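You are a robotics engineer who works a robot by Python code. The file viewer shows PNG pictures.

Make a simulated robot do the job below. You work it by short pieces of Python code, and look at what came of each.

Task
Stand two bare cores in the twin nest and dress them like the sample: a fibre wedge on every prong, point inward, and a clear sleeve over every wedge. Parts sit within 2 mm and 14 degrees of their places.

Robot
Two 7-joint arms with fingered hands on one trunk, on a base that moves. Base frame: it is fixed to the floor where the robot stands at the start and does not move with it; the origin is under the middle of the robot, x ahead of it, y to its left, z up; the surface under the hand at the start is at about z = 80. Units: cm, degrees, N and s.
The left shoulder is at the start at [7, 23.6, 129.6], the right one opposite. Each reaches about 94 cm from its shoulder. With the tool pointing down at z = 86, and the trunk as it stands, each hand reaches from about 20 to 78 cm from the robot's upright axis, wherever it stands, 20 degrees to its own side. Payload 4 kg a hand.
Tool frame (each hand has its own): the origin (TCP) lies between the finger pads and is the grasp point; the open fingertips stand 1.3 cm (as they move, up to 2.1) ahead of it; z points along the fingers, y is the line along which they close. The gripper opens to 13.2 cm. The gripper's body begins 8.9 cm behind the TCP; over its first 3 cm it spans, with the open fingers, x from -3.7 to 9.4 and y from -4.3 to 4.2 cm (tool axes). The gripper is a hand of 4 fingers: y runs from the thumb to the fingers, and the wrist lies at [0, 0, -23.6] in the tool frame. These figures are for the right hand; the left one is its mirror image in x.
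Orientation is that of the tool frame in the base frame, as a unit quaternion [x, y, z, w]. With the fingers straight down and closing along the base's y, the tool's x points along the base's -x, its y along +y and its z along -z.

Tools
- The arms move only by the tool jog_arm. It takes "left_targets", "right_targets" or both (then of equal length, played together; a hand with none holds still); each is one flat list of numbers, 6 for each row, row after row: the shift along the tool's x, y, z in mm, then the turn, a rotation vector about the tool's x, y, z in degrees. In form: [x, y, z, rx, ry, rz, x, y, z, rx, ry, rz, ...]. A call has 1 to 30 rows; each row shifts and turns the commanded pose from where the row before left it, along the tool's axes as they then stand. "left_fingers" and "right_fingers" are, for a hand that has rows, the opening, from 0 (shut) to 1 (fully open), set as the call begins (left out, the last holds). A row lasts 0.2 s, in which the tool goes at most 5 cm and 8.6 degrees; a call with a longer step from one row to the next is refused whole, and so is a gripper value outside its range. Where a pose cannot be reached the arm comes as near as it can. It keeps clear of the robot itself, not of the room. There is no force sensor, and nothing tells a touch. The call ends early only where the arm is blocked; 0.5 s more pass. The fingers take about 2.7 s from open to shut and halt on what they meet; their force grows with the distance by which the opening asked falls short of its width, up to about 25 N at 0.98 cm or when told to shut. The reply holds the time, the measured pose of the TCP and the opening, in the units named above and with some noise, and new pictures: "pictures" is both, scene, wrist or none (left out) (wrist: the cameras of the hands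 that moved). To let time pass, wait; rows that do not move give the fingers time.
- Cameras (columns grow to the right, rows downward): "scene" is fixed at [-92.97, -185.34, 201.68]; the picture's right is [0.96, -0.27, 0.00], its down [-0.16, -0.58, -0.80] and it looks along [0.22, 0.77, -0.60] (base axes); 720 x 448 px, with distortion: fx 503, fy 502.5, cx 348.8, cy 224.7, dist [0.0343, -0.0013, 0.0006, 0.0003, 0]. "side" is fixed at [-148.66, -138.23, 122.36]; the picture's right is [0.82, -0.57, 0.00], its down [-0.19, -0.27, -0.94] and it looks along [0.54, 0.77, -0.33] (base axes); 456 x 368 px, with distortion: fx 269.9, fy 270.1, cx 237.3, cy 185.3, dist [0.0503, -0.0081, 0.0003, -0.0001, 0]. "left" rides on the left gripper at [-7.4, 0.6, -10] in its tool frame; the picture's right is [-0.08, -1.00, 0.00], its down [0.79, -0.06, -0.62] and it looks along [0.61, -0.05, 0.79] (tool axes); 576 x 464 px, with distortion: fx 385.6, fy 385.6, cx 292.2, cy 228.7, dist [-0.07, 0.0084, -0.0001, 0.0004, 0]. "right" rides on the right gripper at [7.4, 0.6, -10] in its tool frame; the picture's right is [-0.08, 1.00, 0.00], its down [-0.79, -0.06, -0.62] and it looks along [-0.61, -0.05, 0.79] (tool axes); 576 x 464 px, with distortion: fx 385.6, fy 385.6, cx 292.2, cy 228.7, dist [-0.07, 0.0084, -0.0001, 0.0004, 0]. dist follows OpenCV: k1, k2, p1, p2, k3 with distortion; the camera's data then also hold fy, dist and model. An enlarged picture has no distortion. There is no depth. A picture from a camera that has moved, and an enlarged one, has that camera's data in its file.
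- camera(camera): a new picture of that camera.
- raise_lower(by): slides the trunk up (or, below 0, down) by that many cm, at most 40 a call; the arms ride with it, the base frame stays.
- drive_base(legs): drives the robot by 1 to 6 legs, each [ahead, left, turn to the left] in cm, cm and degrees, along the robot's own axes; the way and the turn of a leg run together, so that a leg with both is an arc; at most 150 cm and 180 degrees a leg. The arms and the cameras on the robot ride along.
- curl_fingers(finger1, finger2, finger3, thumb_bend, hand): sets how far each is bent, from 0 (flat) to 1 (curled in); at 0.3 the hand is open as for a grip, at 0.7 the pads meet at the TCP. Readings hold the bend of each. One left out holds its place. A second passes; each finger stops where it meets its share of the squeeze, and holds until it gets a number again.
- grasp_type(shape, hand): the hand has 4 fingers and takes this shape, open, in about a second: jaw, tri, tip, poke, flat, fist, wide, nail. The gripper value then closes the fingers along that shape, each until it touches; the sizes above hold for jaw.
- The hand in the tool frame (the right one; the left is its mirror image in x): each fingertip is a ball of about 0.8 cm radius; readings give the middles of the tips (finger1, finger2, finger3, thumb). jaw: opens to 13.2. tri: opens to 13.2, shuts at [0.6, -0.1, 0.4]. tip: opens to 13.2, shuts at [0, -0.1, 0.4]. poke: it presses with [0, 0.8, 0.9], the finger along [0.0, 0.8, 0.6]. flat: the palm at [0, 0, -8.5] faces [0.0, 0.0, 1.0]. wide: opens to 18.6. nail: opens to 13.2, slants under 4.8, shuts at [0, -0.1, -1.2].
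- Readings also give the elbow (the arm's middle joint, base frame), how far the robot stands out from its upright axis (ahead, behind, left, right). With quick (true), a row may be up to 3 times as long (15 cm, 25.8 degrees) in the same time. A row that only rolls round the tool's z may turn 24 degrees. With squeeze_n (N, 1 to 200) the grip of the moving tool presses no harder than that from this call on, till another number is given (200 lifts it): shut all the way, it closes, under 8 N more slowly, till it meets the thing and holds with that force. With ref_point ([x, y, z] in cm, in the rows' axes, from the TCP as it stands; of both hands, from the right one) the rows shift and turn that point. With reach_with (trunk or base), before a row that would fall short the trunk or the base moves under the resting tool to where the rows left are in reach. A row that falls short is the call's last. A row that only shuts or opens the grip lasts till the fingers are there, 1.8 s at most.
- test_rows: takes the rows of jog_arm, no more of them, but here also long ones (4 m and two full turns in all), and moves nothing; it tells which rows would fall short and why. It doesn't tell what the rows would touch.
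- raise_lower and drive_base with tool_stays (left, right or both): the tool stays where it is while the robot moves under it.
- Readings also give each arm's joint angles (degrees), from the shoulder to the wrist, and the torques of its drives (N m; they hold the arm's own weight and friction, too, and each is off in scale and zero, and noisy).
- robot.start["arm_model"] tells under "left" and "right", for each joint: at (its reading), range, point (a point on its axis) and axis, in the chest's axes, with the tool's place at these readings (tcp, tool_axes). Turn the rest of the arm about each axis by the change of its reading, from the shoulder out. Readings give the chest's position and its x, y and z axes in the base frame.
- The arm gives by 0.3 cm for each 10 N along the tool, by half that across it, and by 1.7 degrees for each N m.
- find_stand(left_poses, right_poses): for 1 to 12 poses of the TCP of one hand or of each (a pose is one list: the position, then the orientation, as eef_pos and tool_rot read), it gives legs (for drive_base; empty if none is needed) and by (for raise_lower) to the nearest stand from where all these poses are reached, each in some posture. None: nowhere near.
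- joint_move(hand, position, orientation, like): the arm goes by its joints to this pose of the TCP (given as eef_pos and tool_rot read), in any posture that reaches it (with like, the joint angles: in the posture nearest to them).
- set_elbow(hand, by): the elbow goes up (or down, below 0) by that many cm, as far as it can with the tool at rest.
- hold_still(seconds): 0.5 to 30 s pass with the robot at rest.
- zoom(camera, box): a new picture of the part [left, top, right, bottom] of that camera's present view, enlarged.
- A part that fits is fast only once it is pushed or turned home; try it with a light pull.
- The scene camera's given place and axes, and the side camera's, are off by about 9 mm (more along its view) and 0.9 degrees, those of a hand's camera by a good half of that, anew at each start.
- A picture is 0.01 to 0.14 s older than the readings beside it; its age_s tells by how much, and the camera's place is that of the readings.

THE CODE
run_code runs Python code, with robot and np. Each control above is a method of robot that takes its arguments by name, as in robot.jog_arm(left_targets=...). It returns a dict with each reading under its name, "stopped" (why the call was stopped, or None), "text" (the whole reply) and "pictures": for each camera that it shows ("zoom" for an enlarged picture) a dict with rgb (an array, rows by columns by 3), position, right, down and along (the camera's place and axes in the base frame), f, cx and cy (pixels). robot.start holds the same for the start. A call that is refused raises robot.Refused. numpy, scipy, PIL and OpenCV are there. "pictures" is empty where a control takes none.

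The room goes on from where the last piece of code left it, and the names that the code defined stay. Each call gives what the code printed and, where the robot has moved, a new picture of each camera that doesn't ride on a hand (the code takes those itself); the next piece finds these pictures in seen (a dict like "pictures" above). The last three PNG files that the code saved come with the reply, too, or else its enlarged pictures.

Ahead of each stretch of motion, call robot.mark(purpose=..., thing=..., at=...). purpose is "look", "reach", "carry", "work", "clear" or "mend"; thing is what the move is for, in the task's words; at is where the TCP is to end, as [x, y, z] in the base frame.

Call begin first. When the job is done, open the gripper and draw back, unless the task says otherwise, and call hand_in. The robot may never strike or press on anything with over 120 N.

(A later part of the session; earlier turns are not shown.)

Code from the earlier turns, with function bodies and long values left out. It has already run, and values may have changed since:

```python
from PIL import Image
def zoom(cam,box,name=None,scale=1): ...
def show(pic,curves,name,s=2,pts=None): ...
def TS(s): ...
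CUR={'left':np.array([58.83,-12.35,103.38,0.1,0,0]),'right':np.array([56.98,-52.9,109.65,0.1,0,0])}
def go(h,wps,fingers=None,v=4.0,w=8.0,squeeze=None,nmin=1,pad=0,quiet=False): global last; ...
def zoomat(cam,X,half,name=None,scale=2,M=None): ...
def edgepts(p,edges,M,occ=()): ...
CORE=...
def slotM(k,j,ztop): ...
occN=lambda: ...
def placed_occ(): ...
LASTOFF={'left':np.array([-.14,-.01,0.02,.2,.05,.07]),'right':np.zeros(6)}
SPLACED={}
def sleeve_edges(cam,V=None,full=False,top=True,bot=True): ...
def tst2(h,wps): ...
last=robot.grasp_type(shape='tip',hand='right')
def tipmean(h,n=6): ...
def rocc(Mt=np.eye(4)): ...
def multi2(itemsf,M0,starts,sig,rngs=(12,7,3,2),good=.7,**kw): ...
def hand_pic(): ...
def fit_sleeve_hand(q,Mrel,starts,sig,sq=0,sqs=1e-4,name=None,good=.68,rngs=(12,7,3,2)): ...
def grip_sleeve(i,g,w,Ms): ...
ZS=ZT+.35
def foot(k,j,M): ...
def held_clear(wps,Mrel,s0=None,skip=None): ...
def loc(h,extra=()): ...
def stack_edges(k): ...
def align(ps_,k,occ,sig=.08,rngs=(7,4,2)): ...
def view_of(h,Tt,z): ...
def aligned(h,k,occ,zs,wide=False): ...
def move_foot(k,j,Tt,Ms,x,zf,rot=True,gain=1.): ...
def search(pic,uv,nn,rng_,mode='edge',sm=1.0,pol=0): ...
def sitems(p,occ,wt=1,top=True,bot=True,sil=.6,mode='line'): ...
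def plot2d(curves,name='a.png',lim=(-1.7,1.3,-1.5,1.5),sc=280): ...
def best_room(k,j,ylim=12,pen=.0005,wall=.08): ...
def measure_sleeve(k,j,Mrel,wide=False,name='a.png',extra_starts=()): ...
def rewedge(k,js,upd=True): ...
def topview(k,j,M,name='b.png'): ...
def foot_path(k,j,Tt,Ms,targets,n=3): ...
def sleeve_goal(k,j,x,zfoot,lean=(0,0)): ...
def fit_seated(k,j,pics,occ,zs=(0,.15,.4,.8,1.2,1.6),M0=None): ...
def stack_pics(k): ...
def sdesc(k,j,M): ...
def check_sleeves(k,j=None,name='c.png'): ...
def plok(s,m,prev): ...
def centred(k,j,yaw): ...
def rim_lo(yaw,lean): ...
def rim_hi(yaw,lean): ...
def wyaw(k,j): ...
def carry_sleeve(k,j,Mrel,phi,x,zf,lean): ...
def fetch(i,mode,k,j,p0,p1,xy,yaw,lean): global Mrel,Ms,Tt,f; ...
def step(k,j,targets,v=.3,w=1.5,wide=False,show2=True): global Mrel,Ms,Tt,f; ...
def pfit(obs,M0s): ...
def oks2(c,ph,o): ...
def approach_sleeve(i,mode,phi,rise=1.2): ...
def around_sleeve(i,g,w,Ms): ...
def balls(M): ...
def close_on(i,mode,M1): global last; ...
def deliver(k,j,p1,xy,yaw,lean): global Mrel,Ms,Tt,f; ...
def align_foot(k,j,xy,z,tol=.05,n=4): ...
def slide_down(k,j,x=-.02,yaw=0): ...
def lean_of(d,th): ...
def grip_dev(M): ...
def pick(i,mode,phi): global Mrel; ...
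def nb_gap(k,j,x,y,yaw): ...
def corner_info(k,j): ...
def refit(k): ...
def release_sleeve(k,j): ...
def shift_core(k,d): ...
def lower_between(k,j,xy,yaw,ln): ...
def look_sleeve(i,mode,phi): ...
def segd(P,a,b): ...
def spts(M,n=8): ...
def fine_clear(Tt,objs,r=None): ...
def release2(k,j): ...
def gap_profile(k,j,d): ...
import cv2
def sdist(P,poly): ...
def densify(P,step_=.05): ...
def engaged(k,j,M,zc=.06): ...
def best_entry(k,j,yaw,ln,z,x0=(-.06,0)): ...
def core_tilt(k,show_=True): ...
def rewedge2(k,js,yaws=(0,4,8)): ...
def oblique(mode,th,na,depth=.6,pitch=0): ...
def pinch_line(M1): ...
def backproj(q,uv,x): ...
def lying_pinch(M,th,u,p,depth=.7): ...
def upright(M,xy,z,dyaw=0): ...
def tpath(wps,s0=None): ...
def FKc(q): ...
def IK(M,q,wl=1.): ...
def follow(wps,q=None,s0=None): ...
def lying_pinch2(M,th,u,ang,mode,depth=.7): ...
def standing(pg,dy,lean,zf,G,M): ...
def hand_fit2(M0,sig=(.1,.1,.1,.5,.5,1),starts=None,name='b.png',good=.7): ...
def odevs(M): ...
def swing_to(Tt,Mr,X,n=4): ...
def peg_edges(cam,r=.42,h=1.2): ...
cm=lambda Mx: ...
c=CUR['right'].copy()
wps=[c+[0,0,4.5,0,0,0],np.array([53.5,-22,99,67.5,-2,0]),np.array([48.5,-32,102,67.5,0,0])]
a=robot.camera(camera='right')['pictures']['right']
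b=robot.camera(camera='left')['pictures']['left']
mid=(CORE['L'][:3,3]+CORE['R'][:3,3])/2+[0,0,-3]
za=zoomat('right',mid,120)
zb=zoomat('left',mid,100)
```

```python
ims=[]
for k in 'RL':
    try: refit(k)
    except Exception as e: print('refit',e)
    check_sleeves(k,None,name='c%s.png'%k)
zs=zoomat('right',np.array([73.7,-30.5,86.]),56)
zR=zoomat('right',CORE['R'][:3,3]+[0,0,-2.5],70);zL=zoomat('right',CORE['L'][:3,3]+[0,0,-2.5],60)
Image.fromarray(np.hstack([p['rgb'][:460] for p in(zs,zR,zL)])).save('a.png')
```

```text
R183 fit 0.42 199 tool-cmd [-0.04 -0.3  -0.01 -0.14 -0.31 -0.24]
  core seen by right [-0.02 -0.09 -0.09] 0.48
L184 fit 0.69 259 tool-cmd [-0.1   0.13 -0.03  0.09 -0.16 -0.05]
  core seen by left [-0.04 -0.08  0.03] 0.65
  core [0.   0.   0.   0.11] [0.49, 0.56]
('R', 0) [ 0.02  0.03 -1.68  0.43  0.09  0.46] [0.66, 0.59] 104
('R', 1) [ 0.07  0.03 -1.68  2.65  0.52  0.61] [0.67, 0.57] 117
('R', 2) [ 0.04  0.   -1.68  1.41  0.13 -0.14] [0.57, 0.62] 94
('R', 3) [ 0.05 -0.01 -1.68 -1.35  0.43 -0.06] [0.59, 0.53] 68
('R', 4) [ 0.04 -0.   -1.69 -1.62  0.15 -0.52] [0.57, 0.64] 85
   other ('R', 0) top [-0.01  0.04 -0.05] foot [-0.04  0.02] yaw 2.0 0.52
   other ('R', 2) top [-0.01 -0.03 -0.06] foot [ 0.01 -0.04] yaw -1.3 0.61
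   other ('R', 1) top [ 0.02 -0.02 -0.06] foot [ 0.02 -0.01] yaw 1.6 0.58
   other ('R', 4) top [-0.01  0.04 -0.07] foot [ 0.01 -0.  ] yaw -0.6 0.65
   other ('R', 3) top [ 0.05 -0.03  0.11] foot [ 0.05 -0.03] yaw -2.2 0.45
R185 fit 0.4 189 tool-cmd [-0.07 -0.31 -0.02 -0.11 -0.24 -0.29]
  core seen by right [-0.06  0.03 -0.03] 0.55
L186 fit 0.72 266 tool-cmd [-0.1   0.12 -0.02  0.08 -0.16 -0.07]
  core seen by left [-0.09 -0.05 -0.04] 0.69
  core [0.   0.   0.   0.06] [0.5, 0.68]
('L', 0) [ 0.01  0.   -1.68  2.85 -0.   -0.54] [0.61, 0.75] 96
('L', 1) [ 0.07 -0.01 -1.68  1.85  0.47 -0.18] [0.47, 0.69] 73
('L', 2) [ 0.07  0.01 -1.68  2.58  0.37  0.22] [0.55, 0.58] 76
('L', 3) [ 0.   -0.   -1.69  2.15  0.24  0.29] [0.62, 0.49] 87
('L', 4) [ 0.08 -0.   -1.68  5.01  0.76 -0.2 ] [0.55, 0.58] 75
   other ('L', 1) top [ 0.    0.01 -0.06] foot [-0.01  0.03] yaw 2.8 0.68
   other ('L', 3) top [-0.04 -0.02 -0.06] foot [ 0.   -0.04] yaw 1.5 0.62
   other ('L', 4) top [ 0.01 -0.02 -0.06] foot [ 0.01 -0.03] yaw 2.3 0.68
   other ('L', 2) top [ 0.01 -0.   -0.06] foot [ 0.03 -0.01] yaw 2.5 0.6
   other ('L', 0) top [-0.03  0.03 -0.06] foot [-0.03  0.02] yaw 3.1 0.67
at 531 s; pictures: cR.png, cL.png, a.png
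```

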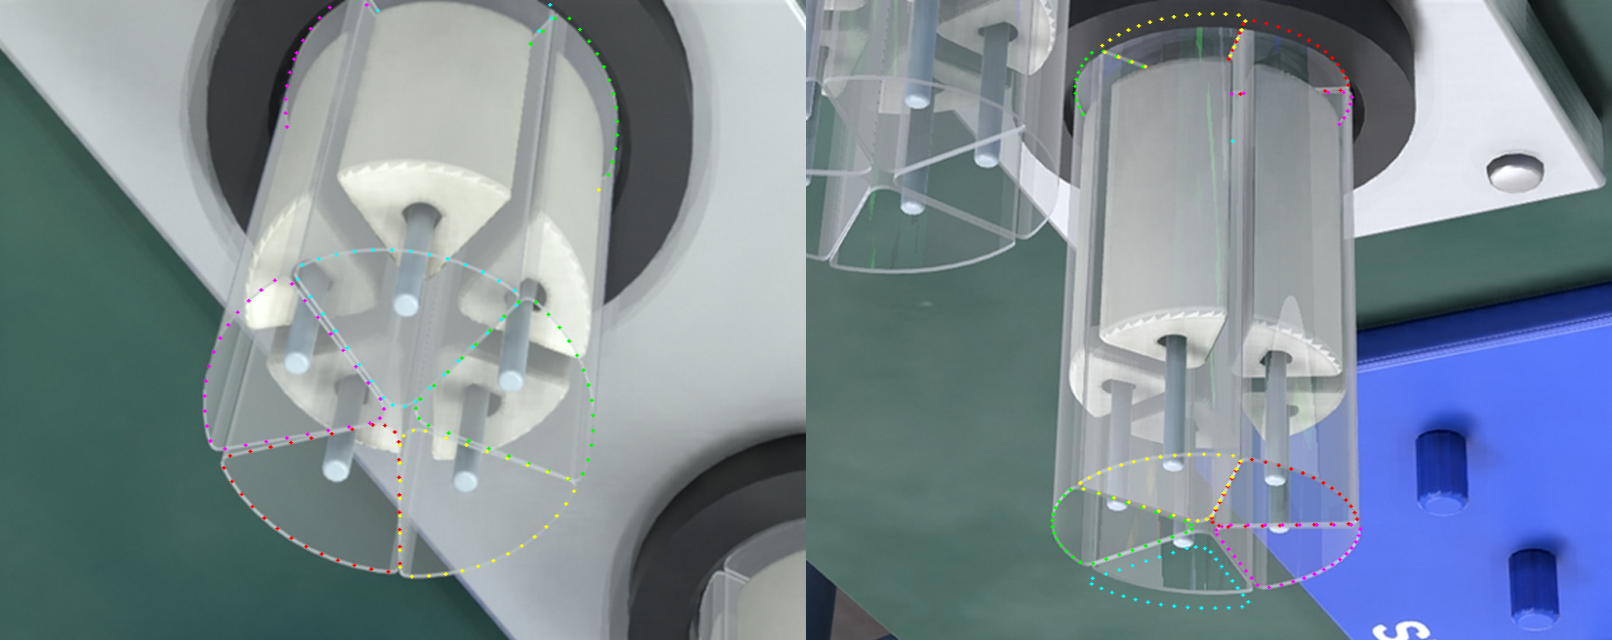

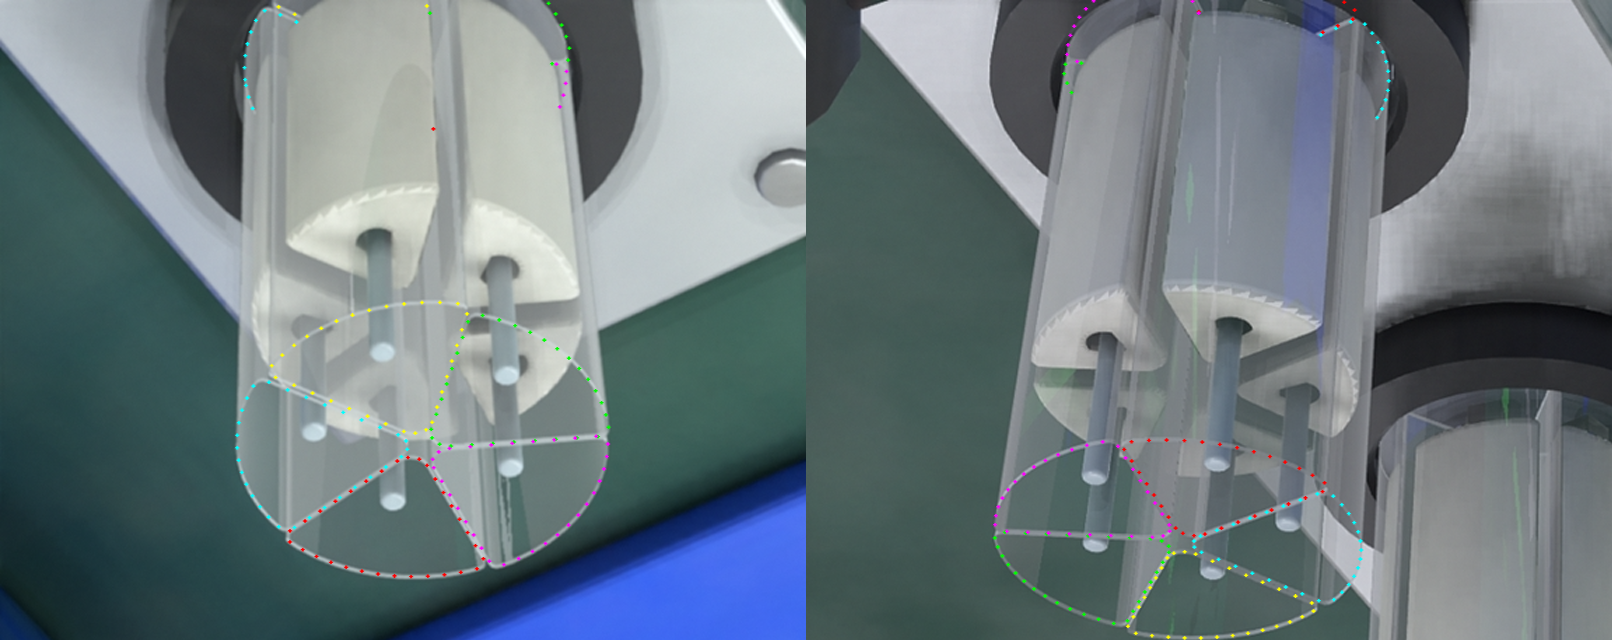

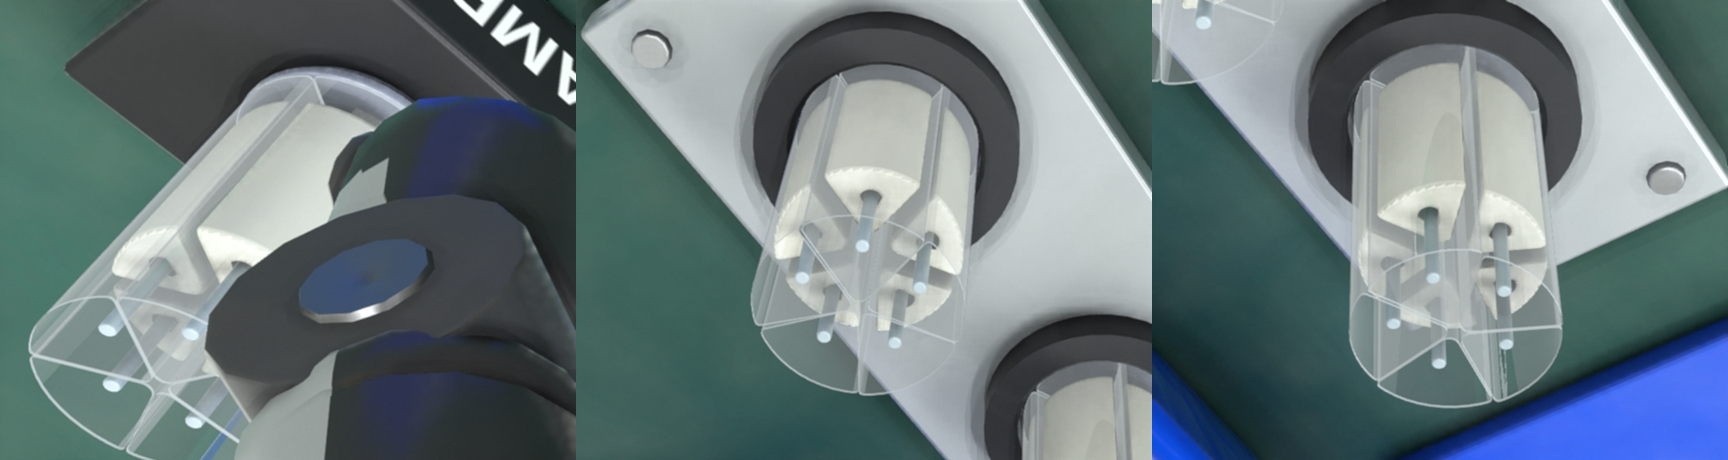

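```python
Tt_,pr,pl,ro=stack_pics('R')
for dz in(-.15,-.06,.03):
    M0_=slotM('R',3,ZS+dz)
    M,info=fit_seated('R',3,[pr,pl],ro,zs=(0,),M0=M0_);print(dz,sdesc('R',3,M),info['inl'],[p[0] for p in info['per']])
    if dz==-.06: Mb=M
SPLACED[('R',3)]=Mb
oc=ro+placed_occ()+occN()
Image.fromarray(np.hstack([show(p,[edgepts(p,sleeve_edges,Mb,oc)[::2]],None,1.4)[:640] for p in(pr,pl)])).save('a.png')
print(tst2('left',[np.array([60,4,102,68,0,4.]),np.array([55,8,104,68,0,0.])]))
```

```text
-0.15 top [-0.05 -0.02 -0.06] foot [-0.04 -0.03] yaw -2.1 0.69 [0.84, 0.83, 0.45, 0.68, 0.33, 0.55]
-0.06 top [-0.05 -0.02 -0.06] foot [-0.04 -0.03] yaw -2.1 0.7 [0.84, 0.83, 0.48, 0.69, 0.33, 0.64]
0.03 top [-0.05 -0.02 -0.06] foot [-0.04 -0.03] yaw -2.0 0.68 [0.84, 0.86, 0.39, 0.69, 0.5, 0.45]
every row is in reach
at 531 s; pictures: scene, side, a.png
```

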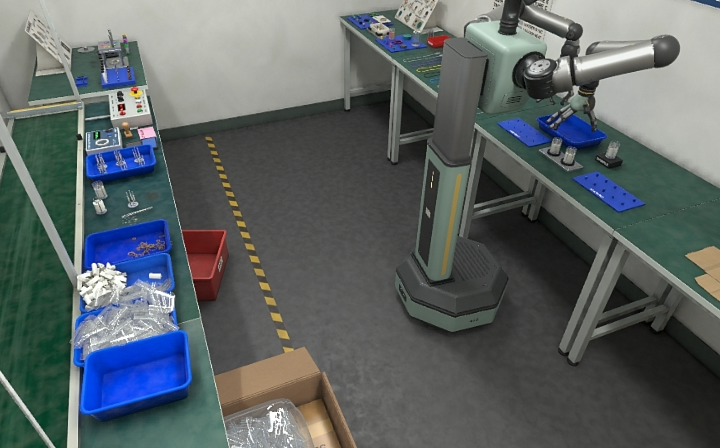

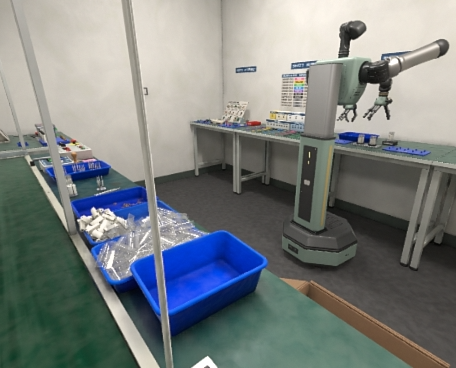

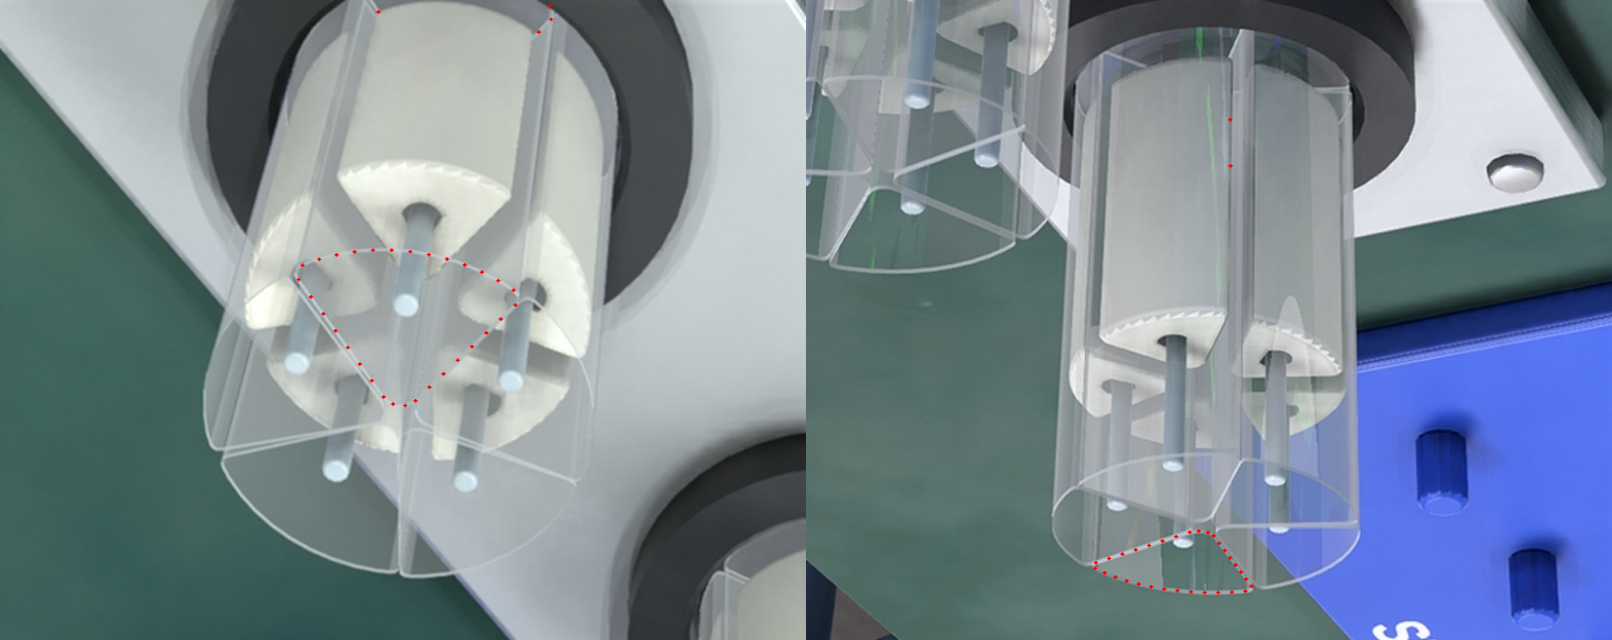

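```python
robot.mark(purpose='clear',thing='dressed cores',at=[56,6,103])
go('left',[np.array([56,6,103,68,0,2.])],fingers=1.0,v=1.5,w=4)
print(last['left_grip_width'],last['right_grip_width'])
mid=(CORE['L'][:3,3]+CORE['R'][:3,3])/2+[0,0,-3]
za=zoomat('right',mid,120);zb=zoom('scene',[485,105,655,215])
Image.fromarray(cv2.resize(za['rgb'],None,fx=1.4,fy=1.4,interpolation=cv2.INTER_CUBIC)).save('a.png')
Image.fromarray(zb['rgb']).save('b.png')
```

```text
left cmd [ 56.   6. 103.  68.   0.   2.] read-cmd [-0.09  0.22 -0.05  0.14 -0.24  0.19] w 13.2 j [118.8, 51.3, -119.3, 120.9, -74.3, 13.3, -45.1] t 533.7
13.2 13.04
at 534 s; pictures: scene, side, a.png, b.png
```

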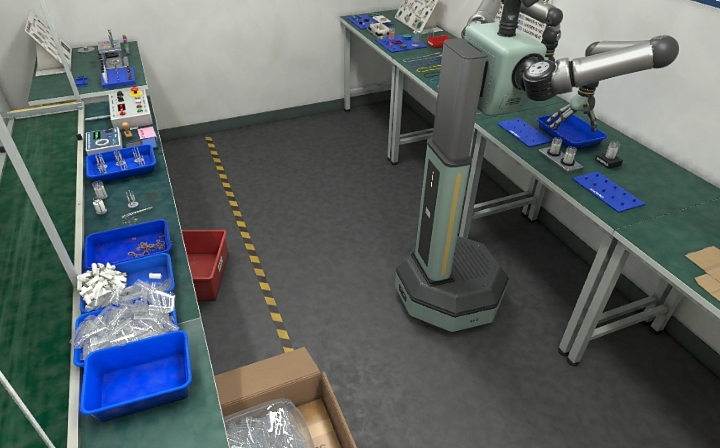

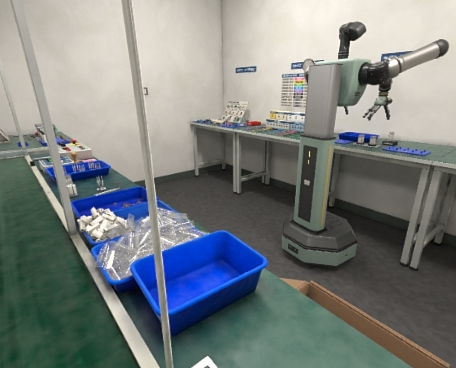

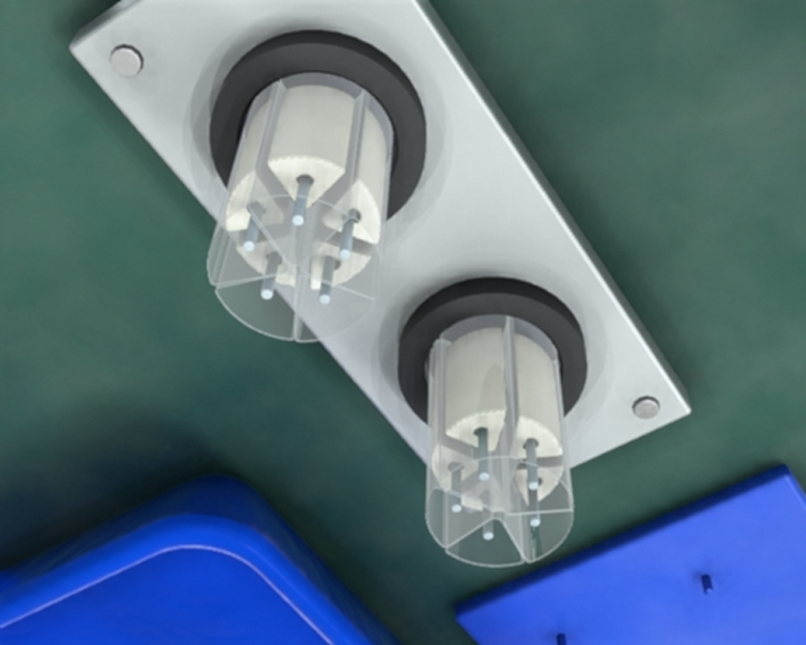

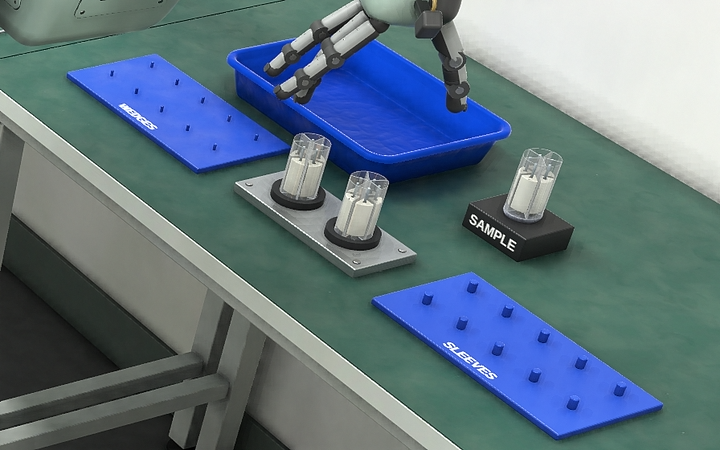

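Request:
hand_in()

```text
Handed in.
```

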